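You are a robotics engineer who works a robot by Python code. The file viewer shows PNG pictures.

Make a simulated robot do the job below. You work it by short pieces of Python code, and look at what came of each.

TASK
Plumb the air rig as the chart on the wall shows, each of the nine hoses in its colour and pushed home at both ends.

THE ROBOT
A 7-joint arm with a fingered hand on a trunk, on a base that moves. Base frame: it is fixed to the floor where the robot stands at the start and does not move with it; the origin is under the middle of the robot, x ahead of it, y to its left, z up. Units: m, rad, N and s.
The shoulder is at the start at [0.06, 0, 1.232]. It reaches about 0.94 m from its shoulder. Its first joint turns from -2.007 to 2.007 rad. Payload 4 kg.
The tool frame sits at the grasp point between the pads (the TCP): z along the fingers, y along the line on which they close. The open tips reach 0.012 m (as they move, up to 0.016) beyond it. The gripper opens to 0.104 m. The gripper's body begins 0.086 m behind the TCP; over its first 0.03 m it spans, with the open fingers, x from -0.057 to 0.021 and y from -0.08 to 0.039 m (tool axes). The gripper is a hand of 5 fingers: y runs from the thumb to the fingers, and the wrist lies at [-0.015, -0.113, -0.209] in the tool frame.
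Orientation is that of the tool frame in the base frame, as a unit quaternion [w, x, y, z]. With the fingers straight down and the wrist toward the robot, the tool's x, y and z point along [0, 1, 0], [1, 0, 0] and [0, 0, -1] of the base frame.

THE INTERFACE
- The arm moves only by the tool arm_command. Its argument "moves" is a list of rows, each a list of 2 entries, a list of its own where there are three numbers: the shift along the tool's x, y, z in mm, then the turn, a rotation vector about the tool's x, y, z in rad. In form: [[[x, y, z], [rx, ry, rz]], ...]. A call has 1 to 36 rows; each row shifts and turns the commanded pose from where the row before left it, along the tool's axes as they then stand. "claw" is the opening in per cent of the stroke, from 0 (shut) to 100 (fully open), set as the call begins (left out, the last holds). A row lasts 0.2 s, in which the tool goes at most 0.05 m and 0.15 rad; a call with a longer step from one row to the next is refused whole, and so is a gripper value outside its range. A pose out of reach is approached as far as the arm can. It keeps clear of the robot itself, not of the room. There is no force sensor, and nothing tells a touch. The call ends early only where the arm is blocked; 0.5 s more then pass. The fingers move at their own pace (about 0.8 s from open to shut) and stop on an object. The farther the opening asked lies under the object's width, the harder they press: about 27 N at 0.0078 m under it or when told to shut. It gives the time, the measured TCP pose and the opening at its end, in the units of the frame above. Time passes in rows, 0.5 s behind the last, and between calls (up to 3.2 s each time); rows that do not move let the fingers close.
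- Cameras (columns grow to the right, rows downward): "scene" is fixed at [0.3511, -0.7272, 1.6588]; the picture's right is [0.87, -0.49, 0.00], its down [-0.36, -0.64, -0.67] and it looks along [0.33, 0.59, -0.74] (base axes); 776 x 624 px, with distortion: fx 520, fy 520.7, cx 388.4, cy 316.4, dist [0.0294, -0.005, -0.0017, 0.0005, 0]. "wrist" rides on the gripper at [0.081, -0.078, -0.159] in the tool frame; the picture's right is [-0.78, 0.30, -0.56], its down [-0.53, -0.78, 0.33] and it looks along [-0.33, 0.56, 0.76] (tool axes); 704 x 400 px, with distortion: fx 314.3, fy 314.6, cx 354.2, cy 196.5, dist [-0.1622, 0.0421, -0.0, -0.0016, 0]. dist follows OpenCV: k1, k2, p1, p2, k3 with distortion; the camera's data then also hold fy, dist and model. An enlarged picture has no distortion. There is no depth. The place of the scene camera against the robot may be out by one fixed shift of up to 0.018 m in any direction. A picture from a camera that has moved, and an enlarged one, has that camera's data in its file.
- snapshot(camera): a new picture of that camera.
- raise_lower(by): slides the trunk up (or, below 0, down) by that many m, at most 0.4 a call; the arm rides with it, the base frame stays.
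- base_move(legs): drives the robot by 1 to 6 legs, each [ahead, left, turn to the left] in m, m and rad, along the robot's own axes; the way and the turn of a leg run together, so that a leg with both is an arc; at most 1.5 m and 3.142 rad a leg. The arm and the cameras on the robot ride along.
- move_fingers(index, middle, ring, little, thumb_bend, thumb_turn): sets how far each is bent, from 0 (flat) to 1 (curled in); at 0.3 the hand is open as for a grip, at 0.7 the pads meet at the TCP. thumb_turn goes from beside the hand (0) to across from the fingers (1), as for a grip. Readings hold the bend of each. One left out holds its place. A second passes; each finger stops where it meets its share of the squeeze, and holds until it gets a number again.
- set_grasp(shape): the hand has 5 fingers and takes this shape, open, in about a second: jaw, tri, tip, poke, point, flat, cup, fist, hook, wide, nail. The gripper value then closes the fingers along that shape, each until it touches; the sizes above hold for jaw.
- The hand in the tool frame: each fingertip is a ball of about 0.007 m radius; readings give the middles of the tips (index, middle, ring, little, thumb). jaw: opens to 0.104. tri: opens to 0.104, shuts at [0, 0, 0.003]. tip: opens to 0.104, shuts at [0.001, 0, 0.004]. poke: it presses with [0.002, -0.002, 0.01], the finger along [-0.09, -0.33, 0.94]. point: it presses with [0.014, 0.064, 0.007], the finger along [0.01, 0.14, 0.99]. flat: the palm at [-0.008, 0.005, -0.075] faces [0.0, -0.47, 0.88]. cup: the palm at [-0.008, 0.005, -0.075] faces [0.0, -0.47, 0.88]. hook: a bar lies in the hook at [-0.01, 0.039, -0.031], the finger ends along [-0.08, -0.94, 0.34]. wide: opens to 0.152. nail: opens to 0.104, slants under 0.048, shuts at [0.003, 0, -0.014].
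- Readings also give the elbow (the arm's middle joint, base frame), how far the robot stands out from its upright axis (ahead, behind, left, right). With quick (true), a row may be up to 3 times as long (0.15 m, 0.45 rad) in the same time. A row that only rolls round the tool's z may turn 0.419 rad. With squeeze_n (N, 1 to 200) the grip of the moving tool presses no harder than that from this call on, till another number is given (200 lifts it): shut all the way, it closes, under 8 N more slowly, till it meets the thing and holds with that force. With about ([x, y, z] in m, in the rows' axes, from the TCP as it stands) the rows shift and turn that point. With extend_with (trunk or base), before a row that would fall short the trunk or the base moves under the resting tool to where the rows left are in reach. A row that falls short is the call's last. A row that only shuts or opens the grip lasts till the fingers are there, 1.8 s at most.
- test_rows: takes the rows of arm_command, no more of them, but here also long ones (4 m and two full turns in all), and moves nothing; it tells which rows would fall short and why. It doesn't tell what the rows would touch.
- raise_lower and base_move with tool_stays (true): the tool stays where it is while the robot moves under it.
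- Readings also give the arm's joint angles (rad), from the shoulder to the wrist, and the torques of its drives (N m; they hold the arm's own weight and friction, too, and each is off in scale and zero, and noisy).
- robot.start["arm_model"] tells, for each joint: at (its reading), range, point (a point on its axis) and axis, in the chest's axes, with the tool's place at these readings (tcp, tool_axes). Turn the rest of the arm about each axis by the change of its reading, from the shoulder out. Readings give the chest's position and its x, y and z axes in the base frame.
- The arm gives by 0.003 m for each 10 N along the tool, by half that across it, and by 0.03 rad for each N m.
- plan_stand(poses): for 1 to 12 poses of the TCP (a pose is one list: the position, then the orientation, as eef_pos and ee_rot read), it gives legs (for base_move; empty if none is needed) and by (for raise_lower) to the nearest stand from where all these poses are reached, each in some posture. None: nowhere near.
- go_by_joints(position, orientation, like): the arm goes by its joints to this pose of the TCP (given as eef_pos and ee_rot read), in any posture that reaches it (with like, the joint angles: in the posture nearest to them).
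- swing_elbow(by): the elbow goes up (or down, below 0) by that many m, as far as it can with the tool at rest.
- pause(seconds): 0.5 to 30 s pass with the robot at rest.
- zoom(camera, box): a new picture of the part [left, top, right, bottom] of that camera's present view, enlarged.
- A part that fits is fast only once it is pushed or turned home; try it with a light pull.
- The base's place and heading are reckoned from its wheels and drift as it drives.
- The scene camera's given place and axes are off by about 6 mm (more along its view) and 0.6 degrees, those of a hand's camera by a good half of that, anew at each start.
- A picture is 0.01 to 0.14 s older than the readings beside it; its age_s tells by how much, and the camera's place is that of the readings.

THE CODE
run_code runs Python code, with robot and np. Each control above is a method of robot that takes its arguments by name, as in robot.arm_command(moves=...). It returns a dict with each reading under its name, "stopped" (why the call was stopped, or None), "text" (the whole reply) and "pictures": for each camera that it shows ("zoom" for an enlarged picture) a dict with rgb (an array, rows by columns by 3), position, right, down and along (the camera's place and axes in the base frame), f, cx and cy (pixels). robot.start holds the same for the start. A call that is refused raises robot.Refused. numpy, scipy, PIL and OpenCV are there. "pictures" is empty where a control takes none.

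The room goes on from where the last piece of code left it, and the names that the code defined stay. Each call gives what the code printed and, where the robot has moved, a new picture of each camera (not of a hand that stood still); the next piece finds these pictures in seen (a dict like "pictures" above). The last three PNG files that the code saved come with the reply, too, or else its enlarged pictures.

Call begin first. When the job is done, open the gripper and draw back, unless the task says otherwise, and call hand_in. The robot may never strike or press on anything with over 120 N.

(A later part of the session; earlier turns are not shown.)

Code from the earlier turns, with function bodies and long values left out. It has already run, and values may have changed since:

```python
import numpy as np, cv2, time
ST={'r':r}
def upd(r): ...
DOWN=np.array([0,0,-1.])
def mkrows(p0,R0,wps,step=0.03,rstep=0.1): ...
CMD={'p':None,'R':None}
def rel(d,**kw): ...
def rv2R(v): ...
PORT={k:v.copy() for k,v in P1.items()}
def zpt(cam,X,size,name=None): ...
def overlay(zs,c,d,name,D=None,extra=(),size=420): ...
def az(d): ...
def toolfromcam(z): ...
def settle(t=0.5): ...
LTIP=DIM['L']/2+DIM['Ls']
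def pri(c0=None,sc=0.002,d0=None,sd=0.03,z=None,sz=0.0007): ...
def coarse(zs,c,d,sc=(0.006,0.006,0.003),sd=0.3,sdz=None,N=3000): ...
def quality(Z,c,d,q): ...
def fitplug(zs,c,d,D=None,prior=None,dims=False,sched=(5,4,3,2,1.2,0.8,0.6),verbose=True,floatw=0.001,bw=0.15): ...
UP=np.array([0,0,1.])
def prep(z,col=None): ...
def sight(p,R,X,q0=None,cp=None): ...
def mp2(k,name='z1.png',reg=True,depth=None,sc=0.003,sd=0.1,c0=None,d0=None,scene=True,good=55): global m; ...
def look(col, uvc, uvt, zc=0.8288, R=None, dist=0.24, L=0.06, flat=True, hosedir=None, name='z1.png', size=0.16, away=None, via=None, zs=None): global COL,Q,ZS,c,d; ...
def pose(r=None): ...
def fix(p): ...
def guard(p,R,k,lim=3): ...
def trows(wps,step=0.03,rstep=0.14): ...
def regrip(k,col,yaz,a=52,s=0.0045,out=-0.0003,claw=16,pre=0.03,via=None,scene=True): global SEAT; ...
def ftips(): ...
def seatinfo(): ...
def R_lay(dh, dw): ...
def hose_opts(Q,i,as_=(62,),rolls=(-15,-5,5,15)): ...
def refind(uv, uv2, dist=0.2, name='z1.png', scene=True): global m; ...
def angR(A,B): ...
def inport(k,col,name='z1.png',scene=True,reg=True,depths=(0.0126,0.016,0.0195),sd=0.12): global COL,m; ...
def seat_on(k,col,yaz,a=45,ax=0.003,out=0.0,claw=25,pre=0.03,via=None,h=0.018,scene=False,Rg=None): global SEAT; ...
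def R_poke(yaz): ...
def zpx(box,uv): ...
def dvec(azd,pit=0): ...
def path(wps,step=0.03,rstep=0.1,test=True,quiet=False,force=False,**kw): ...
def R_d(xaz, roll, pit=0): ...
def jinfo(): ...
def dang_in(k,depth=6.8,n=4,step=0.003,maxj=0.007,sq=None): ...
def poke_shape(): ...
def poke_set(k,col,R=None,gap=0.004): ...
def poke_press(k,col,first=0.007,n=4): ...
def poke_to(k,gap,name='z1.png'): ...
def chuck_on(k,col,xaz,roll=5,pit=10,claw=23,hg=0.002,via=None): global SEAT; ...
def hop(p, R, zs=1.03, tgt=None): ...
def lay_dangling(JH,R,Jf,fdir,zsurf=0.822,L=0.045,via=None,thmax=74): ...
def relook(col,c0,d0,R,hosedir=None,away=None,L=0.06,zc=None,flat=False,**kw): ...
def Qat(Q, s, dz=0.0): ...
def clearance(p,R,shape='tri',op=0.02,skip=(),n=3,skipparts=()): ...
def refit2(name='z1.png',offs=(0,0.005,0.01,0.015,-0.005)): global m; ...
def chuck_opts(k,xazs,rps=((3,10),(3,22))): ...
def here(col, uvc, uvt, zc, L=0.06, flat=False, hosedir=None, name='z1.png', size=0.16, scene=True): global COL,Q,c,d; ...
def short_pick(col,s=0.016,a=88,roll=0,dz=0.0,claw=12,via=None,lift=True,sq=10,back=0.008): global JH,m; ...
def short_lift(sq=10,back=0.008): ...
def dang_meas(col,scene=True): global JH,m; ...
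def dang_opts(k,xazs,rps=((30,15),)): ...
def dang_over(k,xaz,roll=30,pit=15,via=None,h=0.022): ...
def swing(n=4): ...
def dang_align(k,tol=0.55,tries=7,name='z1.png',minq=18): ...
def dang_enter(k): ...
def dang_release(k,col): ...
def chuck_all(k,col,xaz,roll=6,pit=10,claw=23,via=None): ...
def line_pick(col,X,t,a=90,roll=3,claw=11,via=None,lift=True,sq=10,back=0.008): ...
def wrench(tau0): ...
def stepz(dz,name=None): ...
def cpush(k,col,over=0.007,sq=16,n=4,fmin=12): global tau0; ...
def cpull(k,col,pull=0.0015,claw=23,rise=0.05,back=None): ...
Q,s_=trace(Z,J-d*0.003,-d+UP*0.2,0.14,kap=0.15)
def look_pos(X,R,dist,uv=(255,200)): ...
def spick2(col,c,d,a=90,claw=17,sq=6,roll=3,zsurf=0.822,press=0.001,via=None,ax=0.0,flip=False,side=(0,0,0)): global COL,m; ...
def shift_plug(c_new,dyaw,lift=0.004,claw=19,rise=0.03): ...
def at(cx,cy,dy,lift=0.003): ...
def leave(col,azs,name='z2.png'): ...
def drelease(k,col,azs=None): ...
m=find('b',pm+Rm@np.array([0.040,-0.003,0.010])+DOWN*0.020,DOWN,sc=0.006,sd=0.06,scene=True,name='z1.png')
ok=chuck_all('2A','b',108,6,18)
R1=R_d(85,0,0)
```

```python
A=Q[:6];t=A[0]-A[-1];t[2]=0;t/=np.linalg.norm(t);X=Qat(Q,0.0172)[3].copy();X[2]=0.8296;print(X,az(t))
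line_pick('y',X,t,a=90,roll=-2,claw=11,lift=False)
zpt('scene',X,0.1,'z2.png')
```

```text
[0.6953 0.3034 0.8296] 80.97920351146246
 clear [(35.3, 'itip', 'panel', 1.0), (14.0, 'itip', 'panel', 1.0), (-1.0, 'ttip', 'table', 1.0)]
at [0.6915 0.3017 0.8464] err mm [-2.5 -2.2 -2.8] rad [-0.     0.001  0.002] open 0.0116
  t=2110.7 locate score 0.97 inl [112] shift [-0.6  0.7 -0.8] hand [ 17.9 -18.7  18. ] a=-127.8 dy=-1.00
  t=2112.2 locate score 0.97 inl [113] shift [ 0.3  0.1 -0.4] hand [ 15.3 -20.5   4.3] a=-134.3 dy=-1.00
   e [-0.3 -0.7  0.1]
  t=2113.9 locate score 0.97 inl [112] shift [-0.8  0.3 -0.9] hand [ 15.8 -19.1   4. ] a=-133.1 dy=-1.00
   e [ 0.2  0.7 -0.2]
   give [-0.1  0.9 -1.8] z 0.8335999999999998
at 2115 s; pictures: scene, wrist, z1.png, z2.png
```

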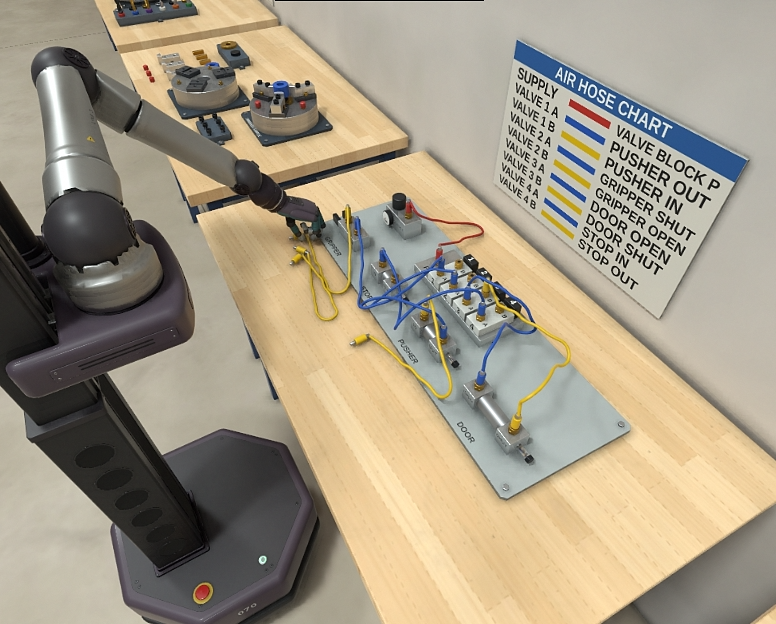

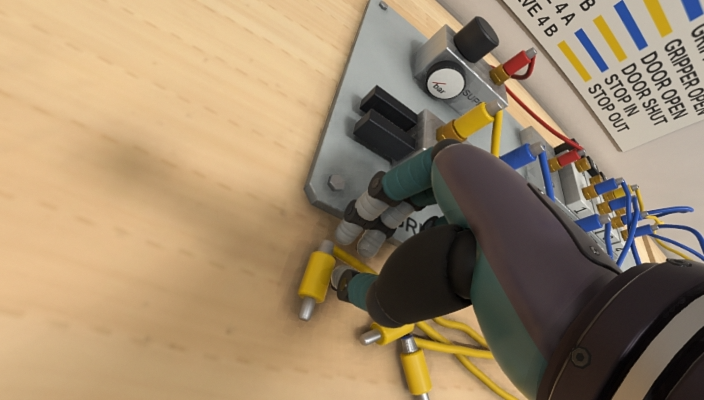

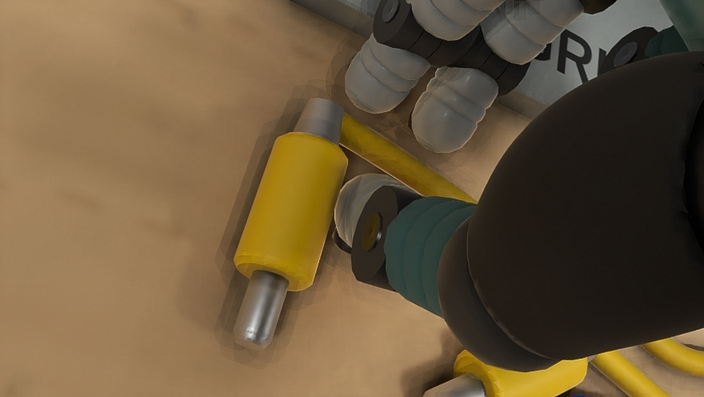

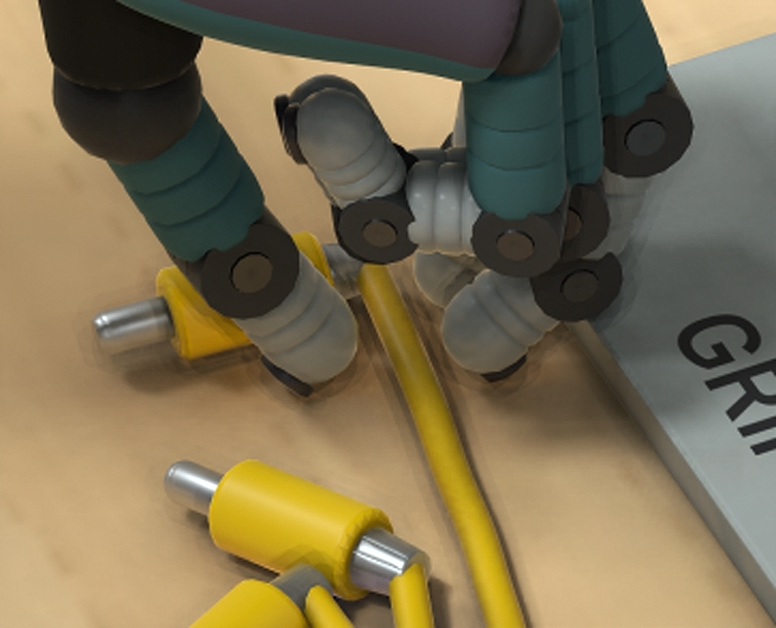

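```python
rel(DOWN*0.003,test=False,quiet=True);print(pose()[0],pose()[0]-CMD['p'])
short_lift(10,0.006)
pm,Rm=pose();upd(robot.pause(seconds=2.5));zpt('scene',np.array([0.7,0.2,0.86]),0.3,'z1.png')
JH=np.array([0.0185,-0.004,0.0075])
dang_opts('2B',(-15,0,10,20,35),rps=((28,12),(18,12)))
```

```text
[0.6956 0.3072 0.8335] [-0.0002  0.0014  0.0011]
[[10.0, 3.5, 5.4], [-9.0, 4.9, 4.9], [0.3, -12.2, 4.5]]
[[11.0, 4.7, 5.2], [-9.0, 4.9, 4.9], [-0.1, -10.3, 5.2]]
28 12 -15 [(14.3, 'mtip', '2Atop')] (25, 'itip', None) (3, 'itip', None)
28 12 0 [(17.5, 'mtip', '2Atop')] (22, 'mtip', 0.58) (2, 'itip', 0.58)
28 12 10 [(16.8, 'ttip', '2Atop')] (20, 'mtip', 0.83) (2, 'mtip', 0.83)
28 12 20 [(16.5, 'ttip', '2Atop')] (18, 'mtip', 1.06) (-2, 'mtip', 1.06)
28 12 35 [(15.3, 'tdip', '2Atop')] (18, 'mtip', 1.08) (-2, 'mtip', 1.08)
18 12 -15 [(13.1, 'mtip', '2Atop')] (23, 'itip', None) (1, 'itip', None)
18 12 0 [(17.0, 'mtip', '2Atop')] (20, 'mtip', 0.6) (0, 'itip', 0.6)
18 12 10 [(17.3, 'ttip', '2Atop')] (18, 'mtip', 0.83) (1, 'mtip', 0.83)
18 12 20 [(17.0, 'ttip', '2Atop')] (16, 'mtip', 1.03) (-4, 'mtip', 1.03)
18 12 35 [(18.4, 'ttip', '2Atop')] (16, 'mtip', 1.24) (-2, 'mtip', 1.24)
at 2123 s; pictures: scene, wrist, z2.png, z1.png
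```

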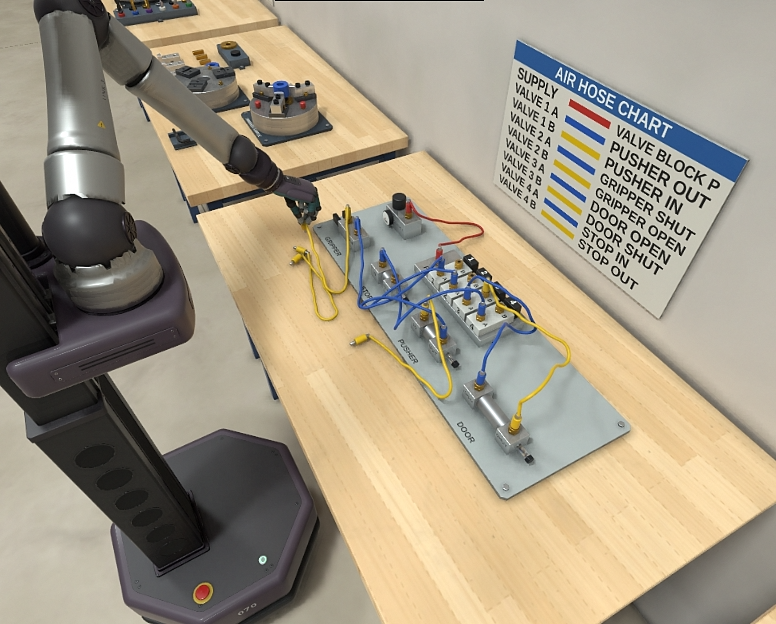

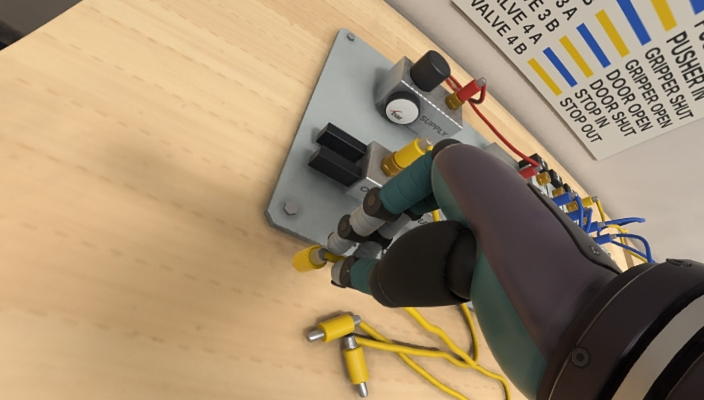

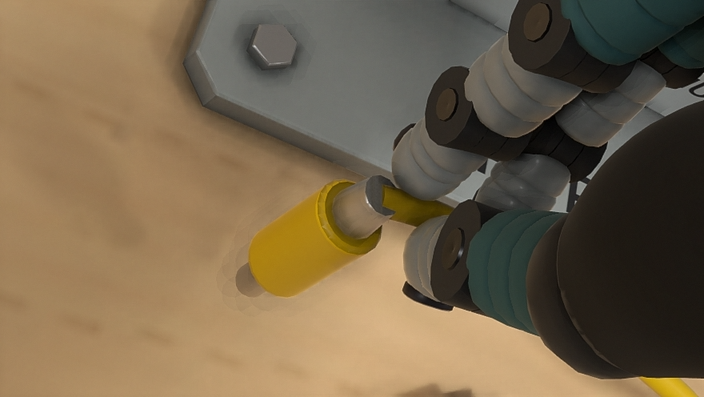

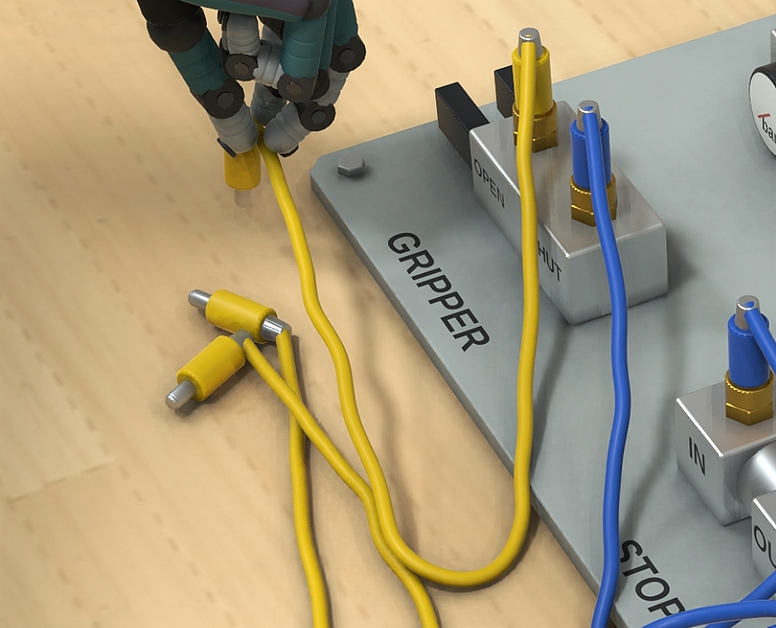

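```python
wps=[(np.array([0.70,0.29,1.02]),R_d(75,10,-5)),(np.array([0.76,0.21,1.19]),R_d(50,20,-20)),(np.array([0.84,0.06,1.18]),R_d(20,24,-15)),(np.array([0.89,-0.05,1.08]),R_d(5,24,5))]
rows,_,_=mkrows(CMD['p'],CMD['R'],wps+[(np.array([0.91,-0.08,0.94]),R_d(2,26,15))],0.04,0.14);print(len(rows),robot.test_rows(moves=rows[:36])['text'].split('\n')[0])
path(wps,step=0.018,rstep=0.06,quiet=True);settle(1.0)
print(ftips(),np.round(ST['r']['joint angles'],2))
zpt('scene',np.array([0.84,0.06,0.97]),0.5,'z2.png')
```

```text
22 every row is in reach
[[10.7, 3.7, 4.9], [-8.9, 3.8, 4.4], [-0.1, -10.3, 5.2]] [-0.49  1.06 -0.64  1.08 -0.55  1.25  1.76]
at 2136 s; pictures: scene, wrist, z2.png
```

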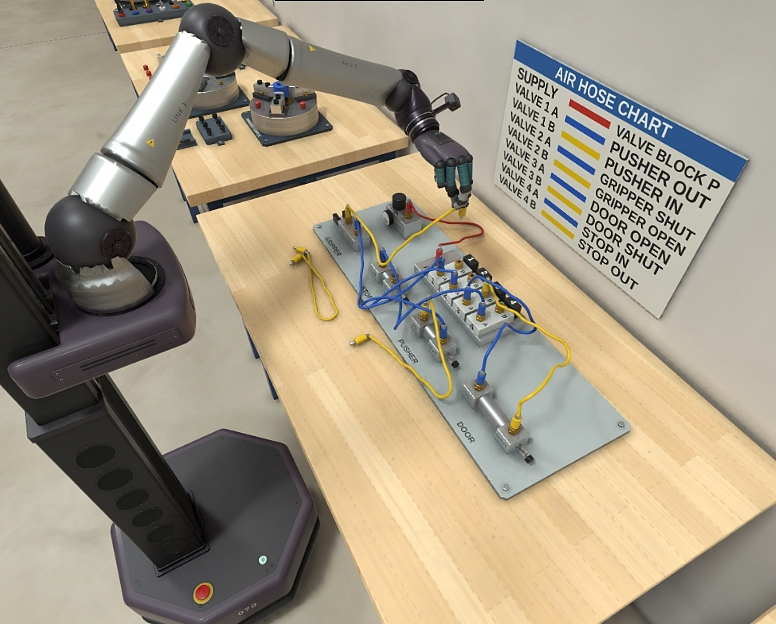

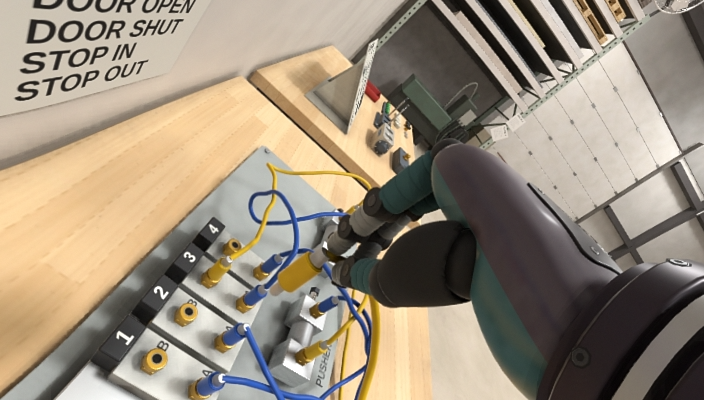

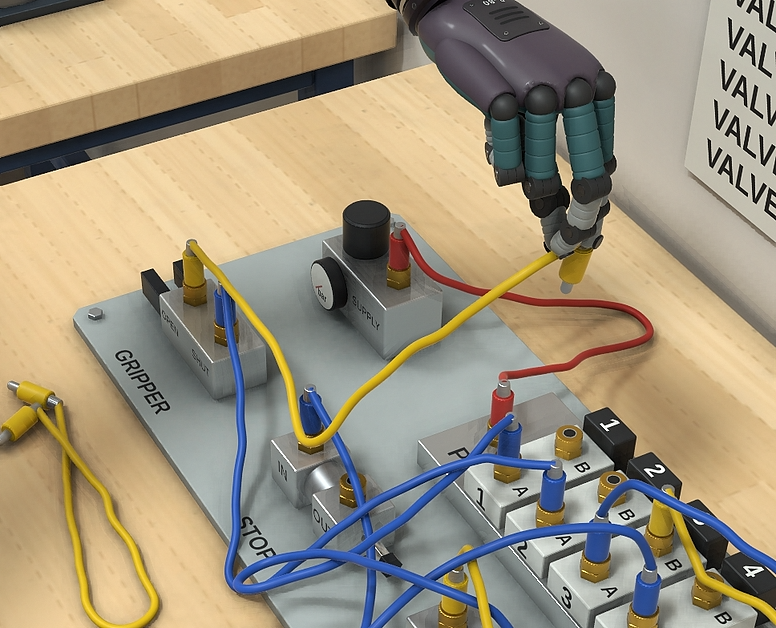

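```python
COL='y'
dang_over('2B',3,27,15)
upd(robot.pause(seconds=3));mp2('2B',c0=m['c'],d0=DOWN,sc=0.003,sd=0.06,good=45);jinfo()
ok=dang_align('2B');print(ok)
```

```text
clear [(60.4, 'ttip', '2Atop', 1.0), (38.3, 'ttip', '2Atop', 1.0)]
  t=2142.8 inl [26, 77] reg 5.2 [-0.6  0.1  0.4] hand [ 22.5 -19.4  18.2] TIP [-2.2 11.2 23.5] tilt [-2.6  9.6] open 0.0
   junction in hand [17.8 -6.9  1.7] [[10.7, 3.7, 4.9], [-8.9, 3.8, 4.4], [-0.1, -10.3, 5.2]]
  t=2146.0 inl [27, 72] reg 5.2 [-0.5  0.1  0.4] hand [ 22.3 -19.5  18.2] TIP [-2.6 11.3 23.5] tilt [-3.   9.7] open 0.0
   junction in hand [17.8 -7.   1.7] [[10.7, 3.7, 4.9], [-8.9, 3.8, 4.4], [-0.1, -10.3, 5.2]]
  t=2154.0 inl [31, 82] reg 4.3 [-0.6 -0.1  1. ] hand [ 22.5 -19.9  17.5] TIP [-0.2  1.8  4.4] tilt [-2.9 11.2] open 0.0
  t=2158.6 inl [0, 107] reg 4.4 [-0.5  0.2  0. ] hand [ 24.  -21.3  12.7] TIP [2.2 4.9 5.8] tilt [-0.9 15.3] open 0.0
Traceback (most recent call last):
  File "code393", line 4, in <module>
    ok=dang_align('2B');print(ok)
  File "code285", line 3, in dang_align
    if min(m['q'])<minq: raise RuntimeError('poor fit')
                         ^^^^^^^^^^^^^^^^^^^^^^^^^^^^^^
RuntimeError: poor fit
at 2159 s; pictures: scene, wrist, z1.png
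```

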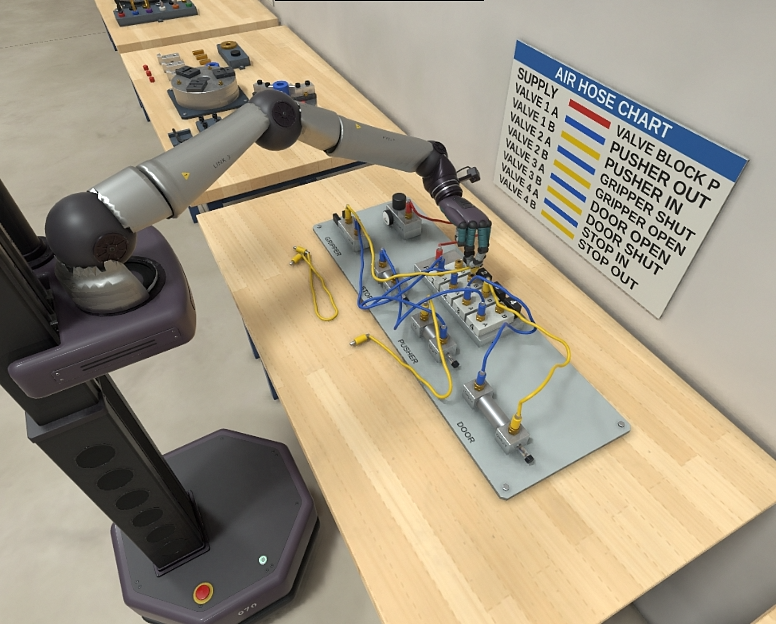

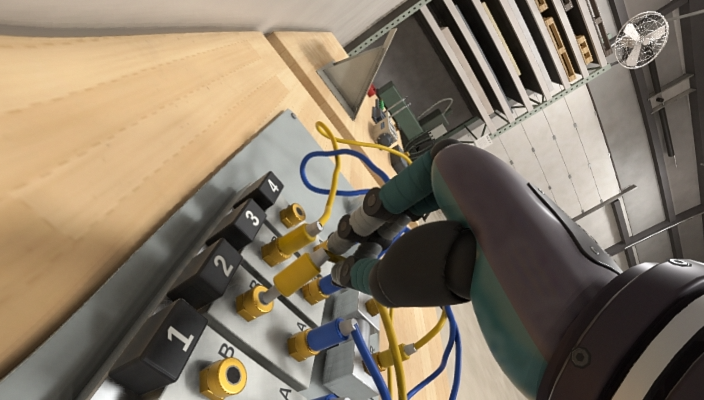

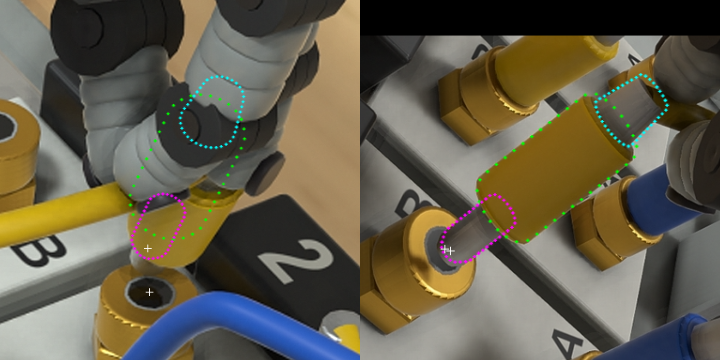

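```python
c_prev=m['c'].copy()
rel(UP*0.012,step=0.004,test=False,quiet=True);upd(robot.pause(seconds=3))
pm,Rm=pose();mp2('2B',c0=pm+Rm@np.array([0.022,-0.019,0.018]),d0=np.array([-0.04,0.18,-0.98]),sc=0.003,sd=0.08,good=45);jinfo();print(m['dh'])
zpt('wrist',pm+Rm@np.array([0.016,-0.006,0.004]),0.05,'z2.png')
for xaz,roll,pit in ((3,40,12),(12,40,12),(20,40,12),(12,45,8),(20,45,8),(30,42,8)):
    R=R_d(xaz,roll,pit);p=PORT['2B']+UP*(0.002+0.0453)-R@np.array([0.0178,-0.006,0.003])
    print(xaz,roll,pit,clearance(p-UP*0.015,R,op=0.003,n=2,skip=('2B',)),sight(p,R,PORT['2B']+UP*0.005),sight(p,R,PORT['2B']+UP*0.02))
```

```text
t=2162.7 inl [29, 77] reg 5.1 [ 0.6 -0.1 -0.4] hand [ 22.4 -19.9  17.7] TIP [ 0.1  2.8 15.9] tilt [-1.  15.4] open 0.0
   junction in hand [17.1 -5.8  2.8] [[11.0, 4.5, 5.2], [-8.9, 3.8, 4.4], [-0.1, -10.3, 5.2]]
[ 0.2477 -0.6649  0.7047]
3 40 12 [(16.1, 'ttip', '2Aplug'), (17.4, 'ttip', '2Atop')] (20, 'mtip', 0.65) (10, 'mtip', 0.65)
12 40 12 [(16.3, 'ttip', '2Aplug'), (17.5, 'ttip', '2Atop')] (18, 'mtip', 0.89) (7, 'mtip', 0.89)
20 40 12 [(15.9, 'tpip', '1Atop'), (16.0, 'tdip', '2Atop')] (17, 'ttip', 1.09) (6, 'mtip', 1.09)
12 45 8 [(12.5, 'tpip', '1Atop'), (15.7, 'ttip', '2Aplug')] (17, 'mtip', 0.9) (7, 'mtip', 0.9)
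20 45 8 [(9.4, 'tpip', '1Atop'), (14.1, 'tdip', '2Atop')] (16, 'ttip', 0.98) (6, 'mtip', 0.98)
30 42 8 [(10.7, 'tdip', '2Atop'), (12.1, 'tpip', '1Atop')] (14, 'ttip', 0.93) (4, 'ttip', 0.93)
at 2163 s; pictures: scene, wrist, z1.png, z2.png
```

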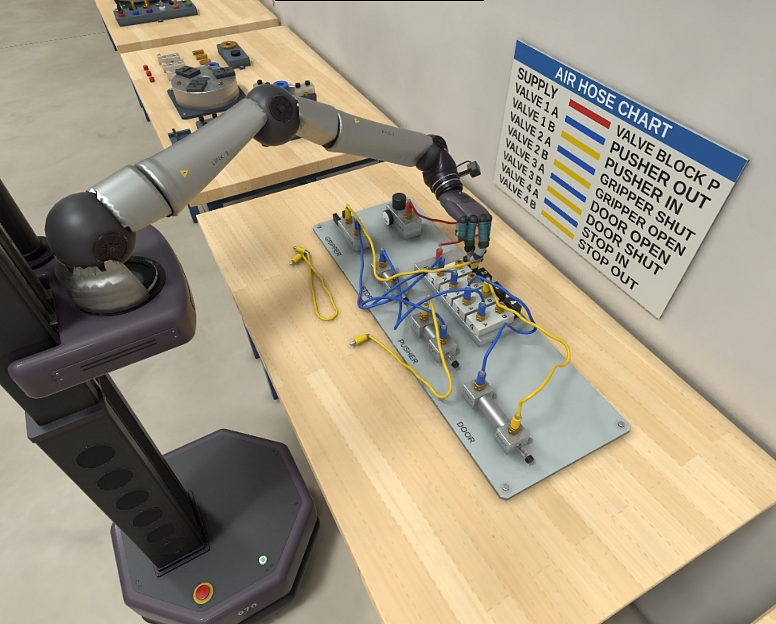

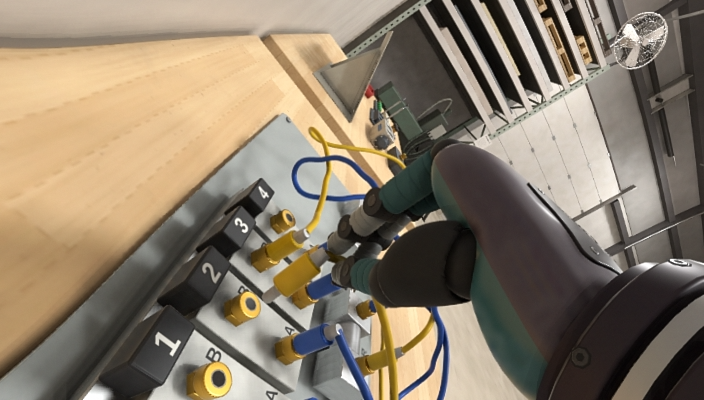

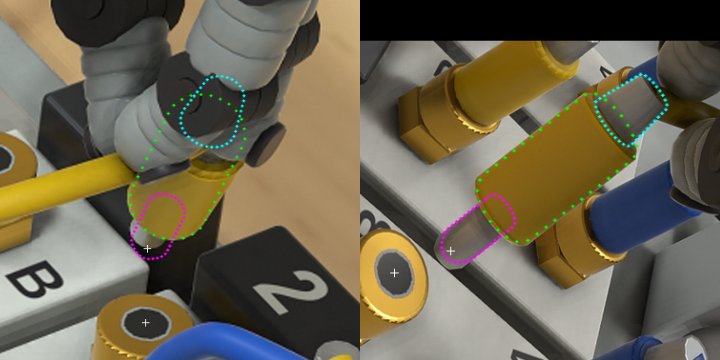

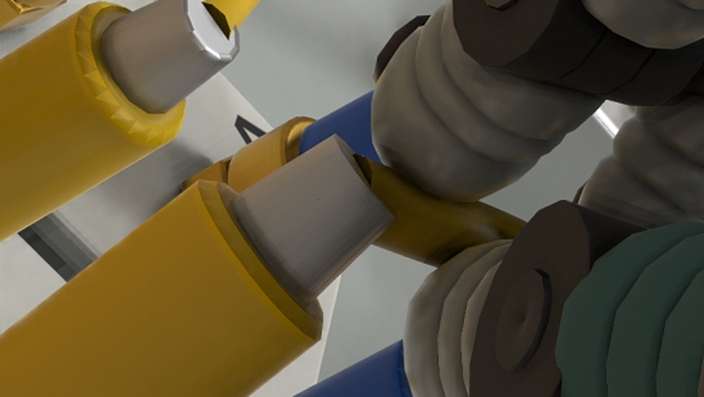

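```python
def freefit(name='z1.png',J=(0.018,-0.005,0.005)):
    global m
    pm,Rm=pose();Jw=pm+Rm@np.array(J);X=Jw+DOWN*0.018
    zw=prep(zpt('wrist',X,0.11),COL);zs=prep(zpt('scene',X,0.12),COL);Z=[zs,zw];best=None
    for ry in (0,15,30,45):
        for off in (-0.004,0.0,0.004):
            d0=rv2R(-Rm[:,0]*[1,1,0]*np.radians(-ry))@DOWN
            c0=Jw+d0*0.0212+UP*off
            c1,d1,s=coarse(Z,c0,d0,0.003,0.1,N=500)
            c1,d1,q=fitplug(Z,c1,d1,sched=(2.2,1.3,0.8,0.6),bw=0.2,verbose=False,prior=pri(c1,0.008,d1,0.3))
            s2=quality(Z,c1,d1,q)+min(q)
            if best is None or s2>best[0]: best=(s2,c1,d1,q,zw['position'].copy())
    _,c1,d1,q,zw['position']=best;pt,Rt=toolfromcam(zw);m=dict(c=c1,d=d1,ch=Rt.T@(c1-pt),dh=Rt.T@d1,pt=pt,Rt=Rt,q=q,tip=c1+d1*LTIP)
    print('  inl',q,'ch',np.round(m['ch']*1000,1),'dh',np.round(m['dh'],2),'tilt',np.round(np.degrees(np.arcsin(d1[:2])),1));jinfo()
    overlay(Z,c1,d1,name,size=360)
rel(UP*0.035,step=0.008,test=False,quiet=True);upd(robot.pause(seconds=3))
freefit('z1.png')
path([(None,R_d(25,8,15))],rstep=0.06,quiet=True);upd(robot.pause(seconds=5))
freefit('z2.png')
```

```text
inl [50, 89] ch [ 21.8 -19.3  19.7] dh [ 0.32 -0.75  0.59] tilt [ 3.5 23.7]
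   junction in hand [15.1 -3.5  7.3] [[11.0, 4.5, 5.2], [-8.9, 3.8, 4.4], [-0.1, -10.3, 5.2]]
  inl [24, 71] ch [ 23.4 -16.9  20.3] dh [ 0.21 -0.4   0.9 ] tilt [-8.7 12.5]
   junction in hand [19.1 -8.5  1.4] [[11.0, 4.5, 5.2], [-8.9, 3.8, 4.4], [-0.1, -10.3, 5.2]]
at 2174 s; pictures: scene, wrist, z1.png, z2.png
```

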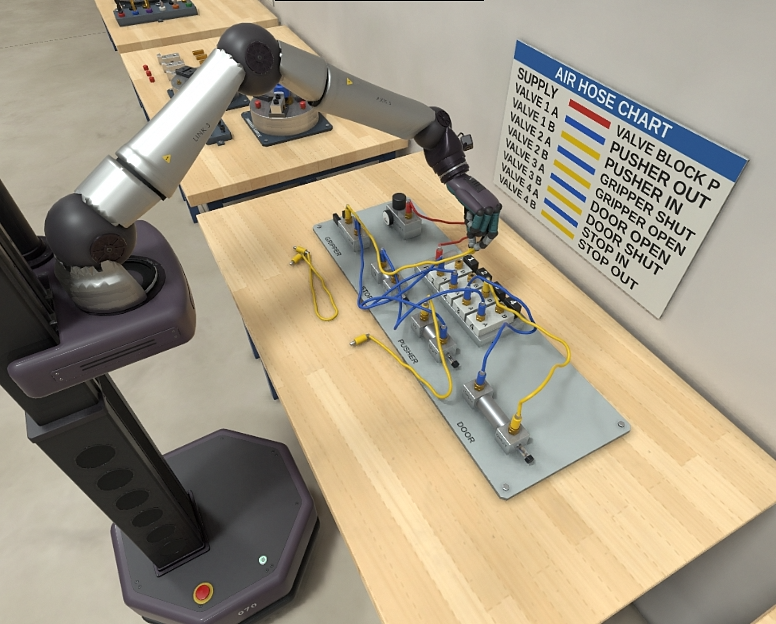

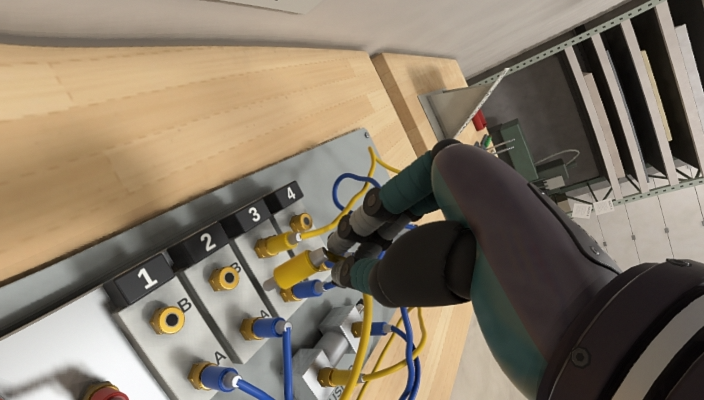

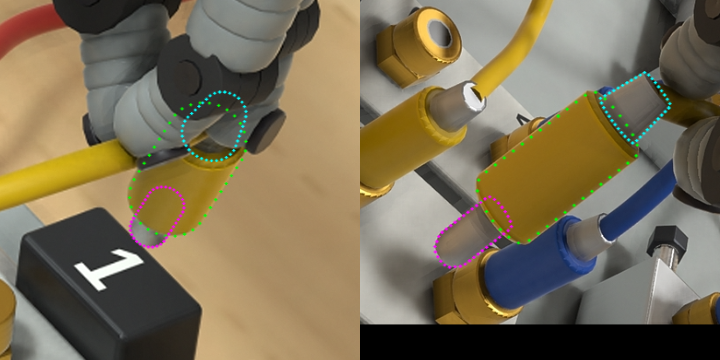

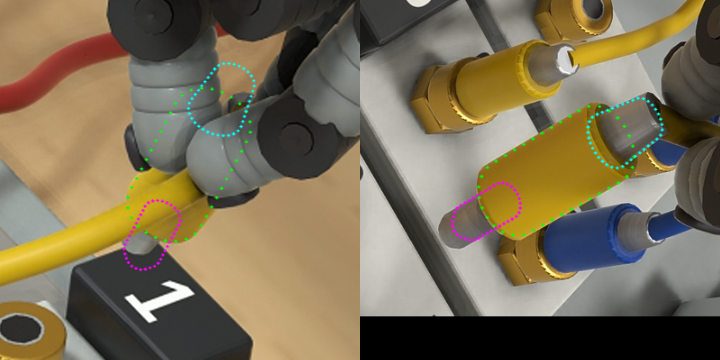

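```python
JH=np.array([0.0152,-0.0035,0.007])
R1=R_d(10,42,20);p=PORT['2B']+UP*(0.025+0.0453)-R1@JH+[0,-0.004,0]
print(clearance(p-UP*0.04,R1,op=0.003,n=3,skip=('2B',)),sight(p,R1,PORT['2B']+UP*0.03))
path([(p+UP*0.02,R1),(p,R1,0.008)],rstep=0.06,step=0.015,quiet=True);upd(robot.pause(seconds=5))
freefit('z1.png',J=JH);print(np.round((m['tip']-PORT['2B'])*1000,1))
```

```text
[(18.7, 'ttip', '2Aplug'), (19.8, 'ttip', '2Atop'), (21.9, 'tpip', '1Atop')] (21, 'ttip', 0.76)
  inl [54, 104] ch [ 23.3 -20.8  16.8] dh [ 0.39 -0.83  0.4 ] tilt [ 0.9 20.6]
   junction in hand [15.  -3.2  8.3] [[11.0, 4.5, 5.2], [-8.9, 3.8, 4.4], [-0.1, -10.3, 5.2]]
[-0.8 10.4 24.4]
at 2183 s; pictures: scene, wrist, z1.png
```

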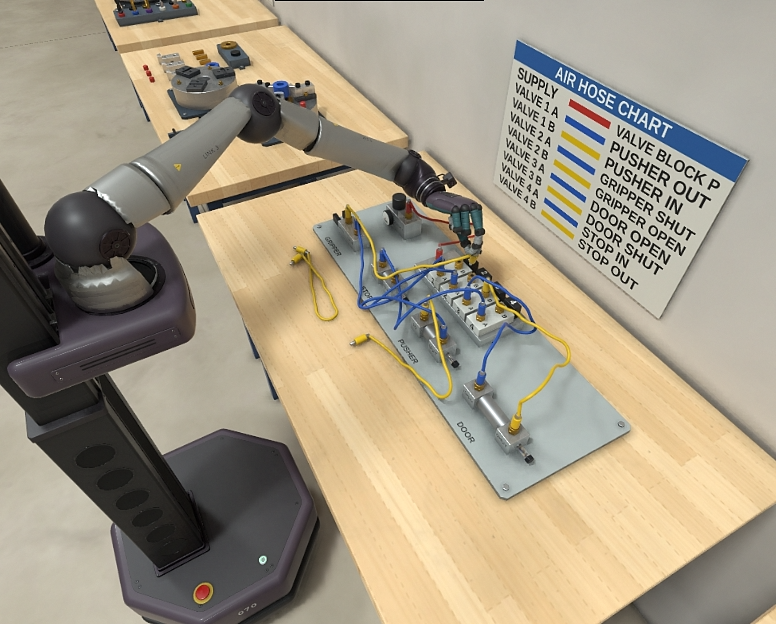

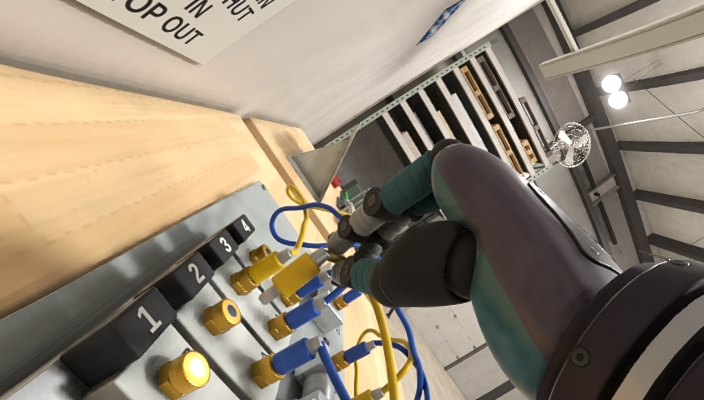

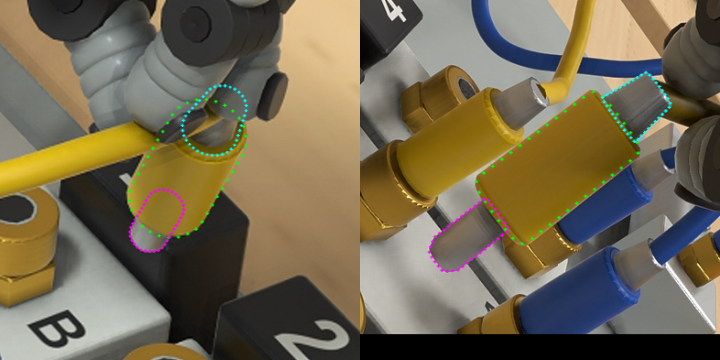

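```python
mp2('2B',sc=0.002,sd=0.04,good=45)
ok=dang_align('2B',tol=0.9);print(ok)
```

```text
t=2182.6 inl [51, 111] reg 5.1 [ 1.3 -0.3  0.9] hand [ 23.3 -20.6  17. ] TIP [-1.1 10.  24.7] tilt [ 0.5 18.8] open 0.0
  t=2190.2 inl [49, 92] reg 5.1 [-0.5  0.1 -0.3] hand [ 23.8 -21.3  15.3] TIP [1.8 1.4 5.8] tilt [ 1.4 22.9] open 0.0
  t=2195.2 inl [59, 97] reg 4.6 [ 0.3 -0.1  0.7] hand [ 24.1 -21.5  14.8] TIP [-0.2  0.1  2.6] tilt [ 1.5 23.5] open 0.0
True
at 2195 s; pictures: scene, wrist, z1.png
```

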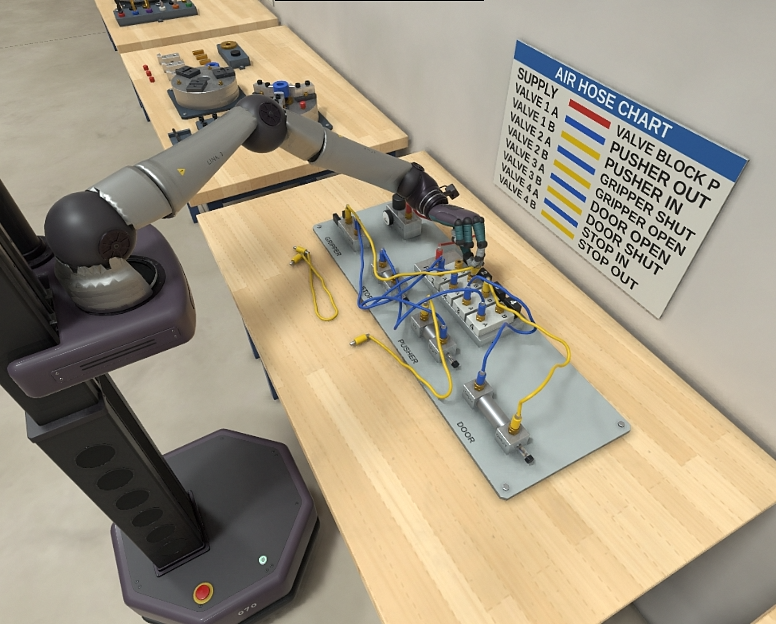

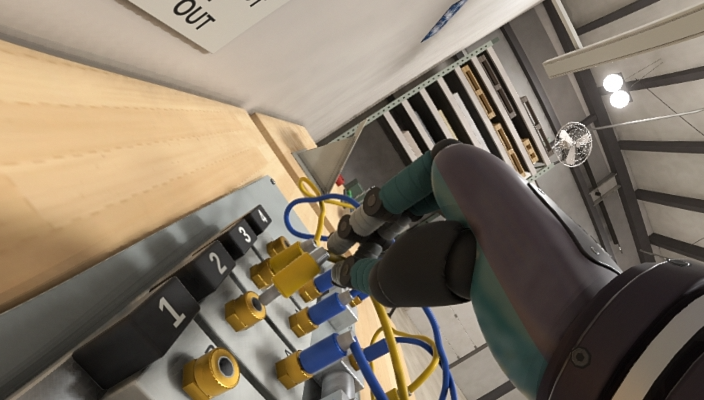

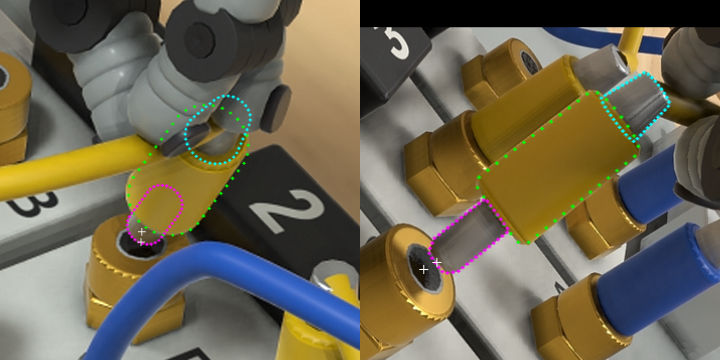

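```python
rel([0.0002,0.001,-0.0048],step=0.002,test=False,quiet=True);settle()
mp2('2B','z1.png',sc=0.002,sd=0.06,good=45);jinfo()
if m['err'][2]<-0.8 and np.linalg.norm(m['err'][:2])<2:
    for i in range(2):
        J=m['c']-m['d']*0.0212;e=(PORT['2B']-J)*[1,1,0];n=np.linalg.norm(e);e=e*min(1,0.0065/n)
        rel(e+DOWN*0.0003,step=0.002,test=False,quiet=True);settle()
        Jn=J+e;d0=m['tip']-Jn;d0/=np.linalg.norm(d0)
        mp2('2B','z%d.png'%(2+i),c0=Jn+d0*0.0212,d0=d0,sc=0.002,sd=0.08,good=45);jinfo()
        if np.linalg.norm(m['err'][:2])>2.2 or m['err'][2]>-0.5: break
```

```text
t=2196.7 inl [49, 79] reg 4.3 [-1.4  0.2  0.5] hand [ 24.2 -20.7  14.5] TIP [ 0.   0.2 -2.1] tilt [ 1.2 20.4] open 0.0
   junction in hand [15.8 -3.2  6.1] [[11.0, 4.5, 5.2], [-8.9, 3.8, 4.4], [-0.1, -10.3, 5.2]]
  t=2198.3 inl [59, 71] reg 4.4 [-0.3  0.   0.5] hand [ 23.4 -18.5  17.3] TIP [ 0.4  1.6 -3.3] tilt [ 0.5 15.7] open 0.0
   junction in hand [15.2 -1.7  7.2] [[11.0, 4.5, 5.2], [-9.4, 3.6, 4.3], [-0.1, -10.3, 5.2]]
  t=2200.0 inl [56, 59] reg 4.4 [-1.1  0.2  0.4] hand [ 22.9 -16.   20.2] TIP [ 0.5  1.4 -3.9] tilt [1.6 7.2] open 0.0
   junction in hand [14.7 -1.1  7.5] [[11.0, 4.5, 5.2], [-9.4, 3.6, 4.3], [-0.1, -10.3, 5.2]]
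at 2200 s; pictures: scene, wrist, z1.png, z2.png, z3.png
```

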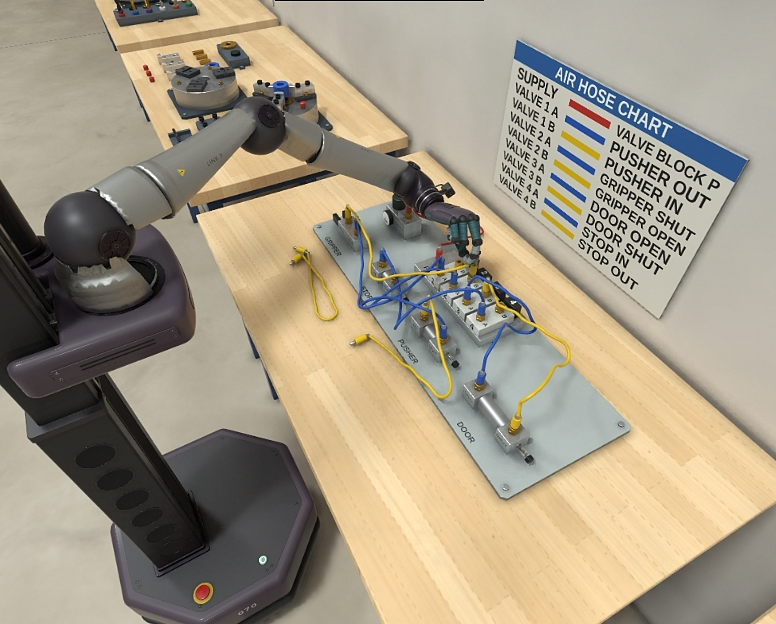

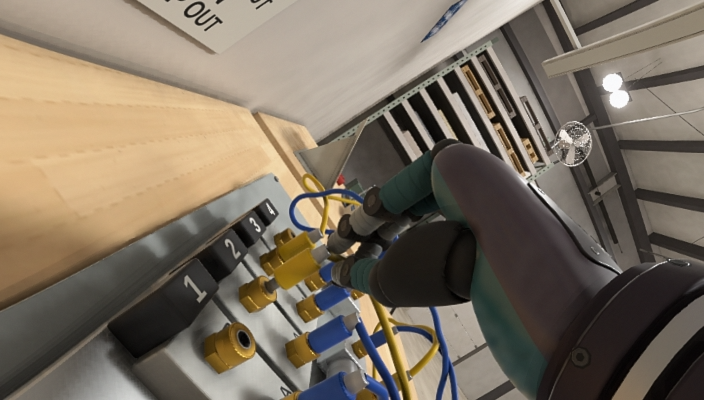

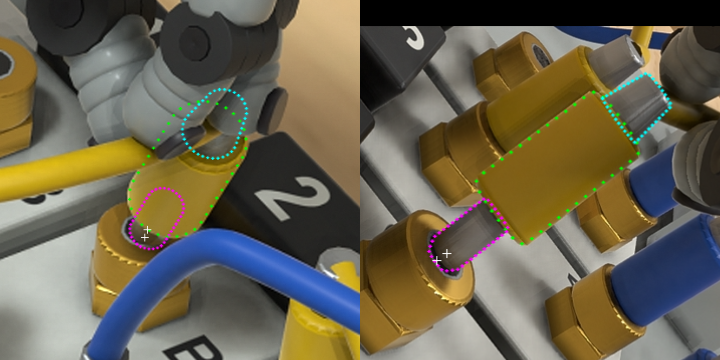

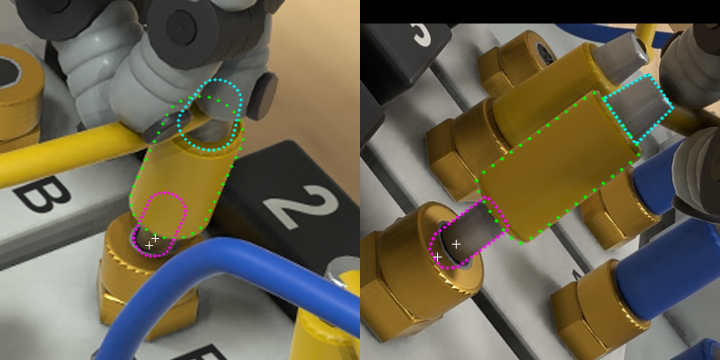

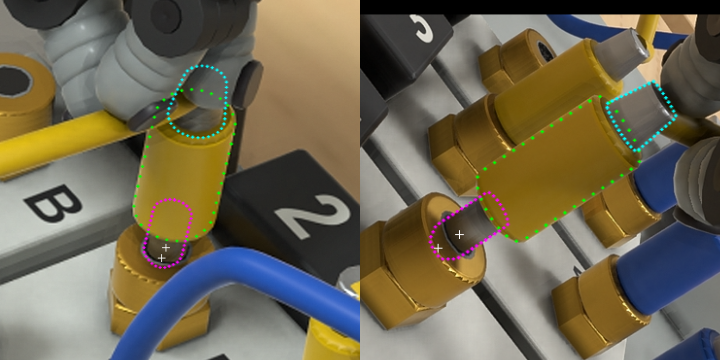

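```python
J=m['c']-m['d']*0.0212;e=m['d']*[1,1,0]*0.043
rel(e+DOWN*0.0005,step=0.002,test=False,quiet=True);settle()
Jn=J+e;d0=m['tip']-Jn;d0/=np.linalg.norm(d0)
mp2('2B','z1.png',c0=Jn+d0*0.0212,d0=d0,sc=0.002,sd=0.06,good=45);jinfo()
for i in range(3):
    if m['err'][2]<-7 or np.linalg.norm(m['d'][:2])>0.12: break
    guard(CMD['p']+DOWN*0.003,CMD['R'],'2B',lim=2)
    rel([m['d'][0]*0.04,m['d'][1]*0.04,-0.003],step=0.002,test=False,quiet=True);settle()
    mp2('2B','z%d.png'%(1+i%3),sc=0.002,sd=0.06,good=40,c0=m['c']+DOWN*0.0015,d0=m['d']);jinfo()
```

```text
t=2201.6 inl [54, 47] reg 4.5 [ 0.  -0.1  0.6] hand [ 22.1 -14.2  21.6] TIP [ 0.6  1.6 -4.6] tilt [-1.3  0.6] open 0.0
   junction in hand [15.2 -0.5  7. ] [[10.6, 5.3, 4.6], [-9.4, 3.6, 4.3], [-0.1, -10.3, 5.2]]
  t=2202.9 inl [47, 50] reg 4.9 [-0.5  0.1  0.6] hand [ 22.3 -13.7  21.2] TIP [ 0.1  0.6 -6.3] tilt [-1.   0.1] open 0.0
   junction in hand [15.4 -0.2  6.4] [[10.6, 5.3, 4.6], [-9.4, 3.6, 4.3], [-0.1, -10.3, 5.2]]
  t=2204.5 inl [63, 41] reg 4.2 [ 0.3 -0.1  0.5] hand [ 21.5 -12.9  21.9] TIP [-0.1  0.  -7.2] tilt [-1.1 -1.5] open 0.0
   junction in hand [14.8  0.3  6.8] [[10.0, 6.1, 5.1], [-9.4, 3.6, 4.3], [-0.1, -10.3, 5.2]]
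at 2205 s; pictures: scene, wrist, z1.png, z2.png
```

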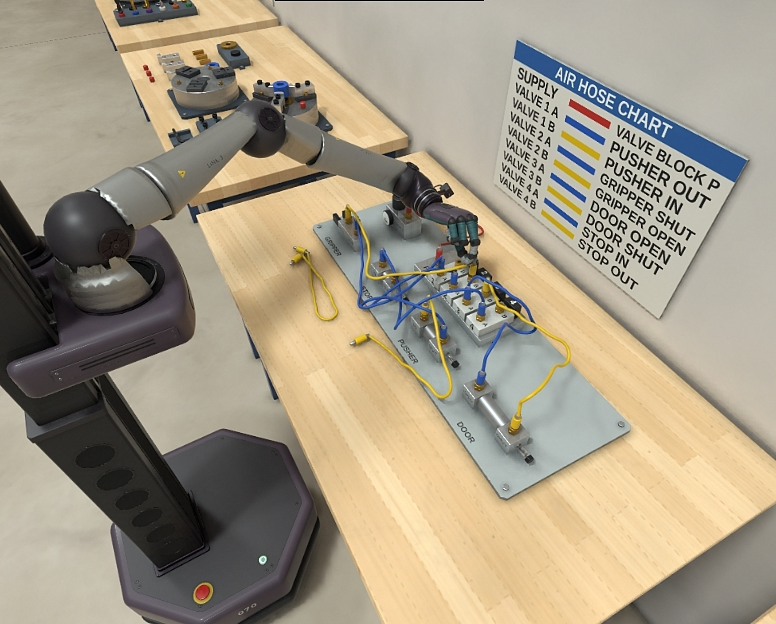

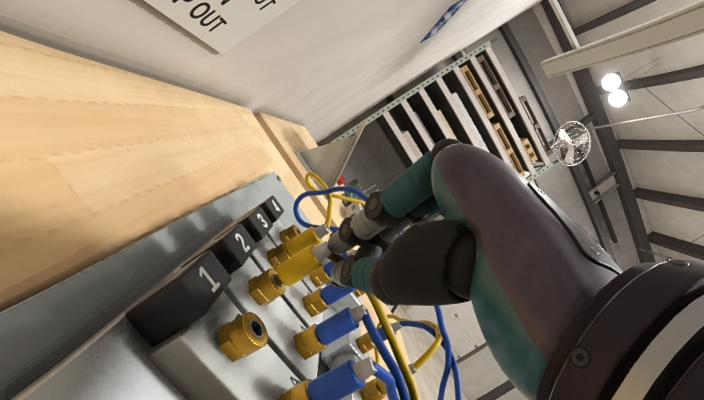

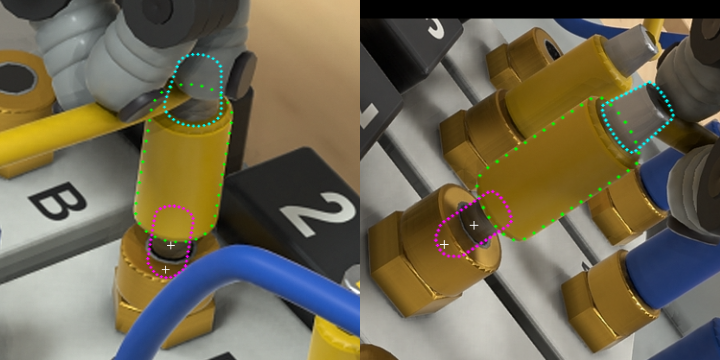

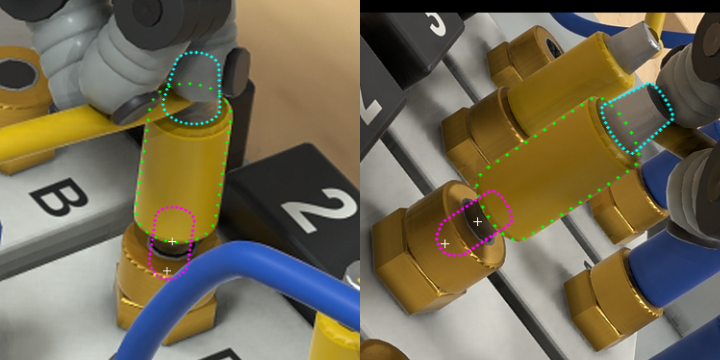

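```python
for i in range(2):
    if m['err'][2]<-9 or np.linalg.norm(m['d'][:2])>0.08: break
    guard(CMD['p']+DOWN*0.003,CMD['R'],'2B',lim=2)
    rel([m['d'][0]*0.04,m['d'][1]*0.04,-0.0025],step=0.002,test=False,quiet=True);settle()
    mp2('2B','z3.png',sc=0.002,sd=0.06,good=40,c0=m['c']+DOWN*0.0015,d0=m['d']);jinfo()
xa=drelease('2B','y',azs=(110,135,160,185))
chuck_opts('2B',(0,15,90,105,120),rps=((6,10),(6,22)))
```

```text
t=2205.7 inl [59, 38] reg 3.9 [ 0.  -0.1  1.9] hand [ 21.9 -12.9  21.6] TIP [-0.1 -0.1 -7.8] tilt [-0.1  0.5] open 0.0
   junction in hand [14.7  0.7  7. ] [[10.0, 6.1, 5.1], [-9.4, 3.6, 4.3], [-0.1, -10.3, 5.2]]
at [ 0.9177 -0.0748  0.9375] err mm [ 0.9 -2.3  5.8] rad [-0.008 -0.007  0.004] open 0.0
  t=2206.9 inl [55, 43] reg 3.9 [-1.2  0.1  2. ] hand [ 21.  -12.8  22.4] TIP [-0.8 -0.8 -7.4] tilt [-1.   0.2] open 0.0
   junction in hand [14.2  0.8  7.7] [[10.0, 6.1, 5.1], [-9.4, 3.6, 4.3], [-0.1, -10.3, 5.2]]
  t=2210.7 inl [76, 55] reg 3.6 [-0.2  0.1 -0.3] hand [ 33.7 -29.5  56.8] H 16.8 tilt [-1.4  1.6] open 0.018
  hose leaves toward az 170 pitch 10 score 0.85 -> xaz 7
0 6 10 [(9.4, 'mdip', '3Bplug')] [(11.3, 'mdip', '3Bplug')] (0, 'mtip', 0.49)
0 6 22 [(9.1, 'mdip', '3Btop')] [(11.1, 'mdip', '3Bplug')] (2, 'mtip', None)
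15 6 10 [(8.8, 'mdip', '3Btop')] [(10.3, 'mdip', '3Bplug')] (0, 'mtip', 0.8)
15 6 22 [(10.3, 'mdip', '3Btop')] [(10.6, 'itip', 'sol')] (2, 'mtip', 0.44)
90 6 10 [(3.1, 'tdip', '2Atop')] [(5.8, 'tdip', '2Aplug')] (3, 'ttip', 1.21)
90 6 22 [(3.6, 'tdip', '2Atop')] [(6.0, 'tdip', '2Aplug')] (3, 'ttip', 1.2)
105 6 10 [(3.9, 'tdip', '2Atop')] [(6.0, 'tdip', '2Aplug')] (0, 'ttip', 1.13)
105 6 22 [(2.0, 'tdip', '2Atop')] [(4.3, 'tdip', '2Aplug')] (0, 'ttip', 1.17)
120 6 10 [(9.2, 'tdip', '2Atop')] [(9.4, 'tdip', '2Aplug')] (-2, 'ttip', 0.88)
120 6 22 [(5.8, 'tdip', '2Atop')] [(6.2, 'tdip', '2Aplug')] (-2, 'ttip', 0.92)
at 2211 s; pictures: scene, wrist, z3.png, z1.png, z2.png
```

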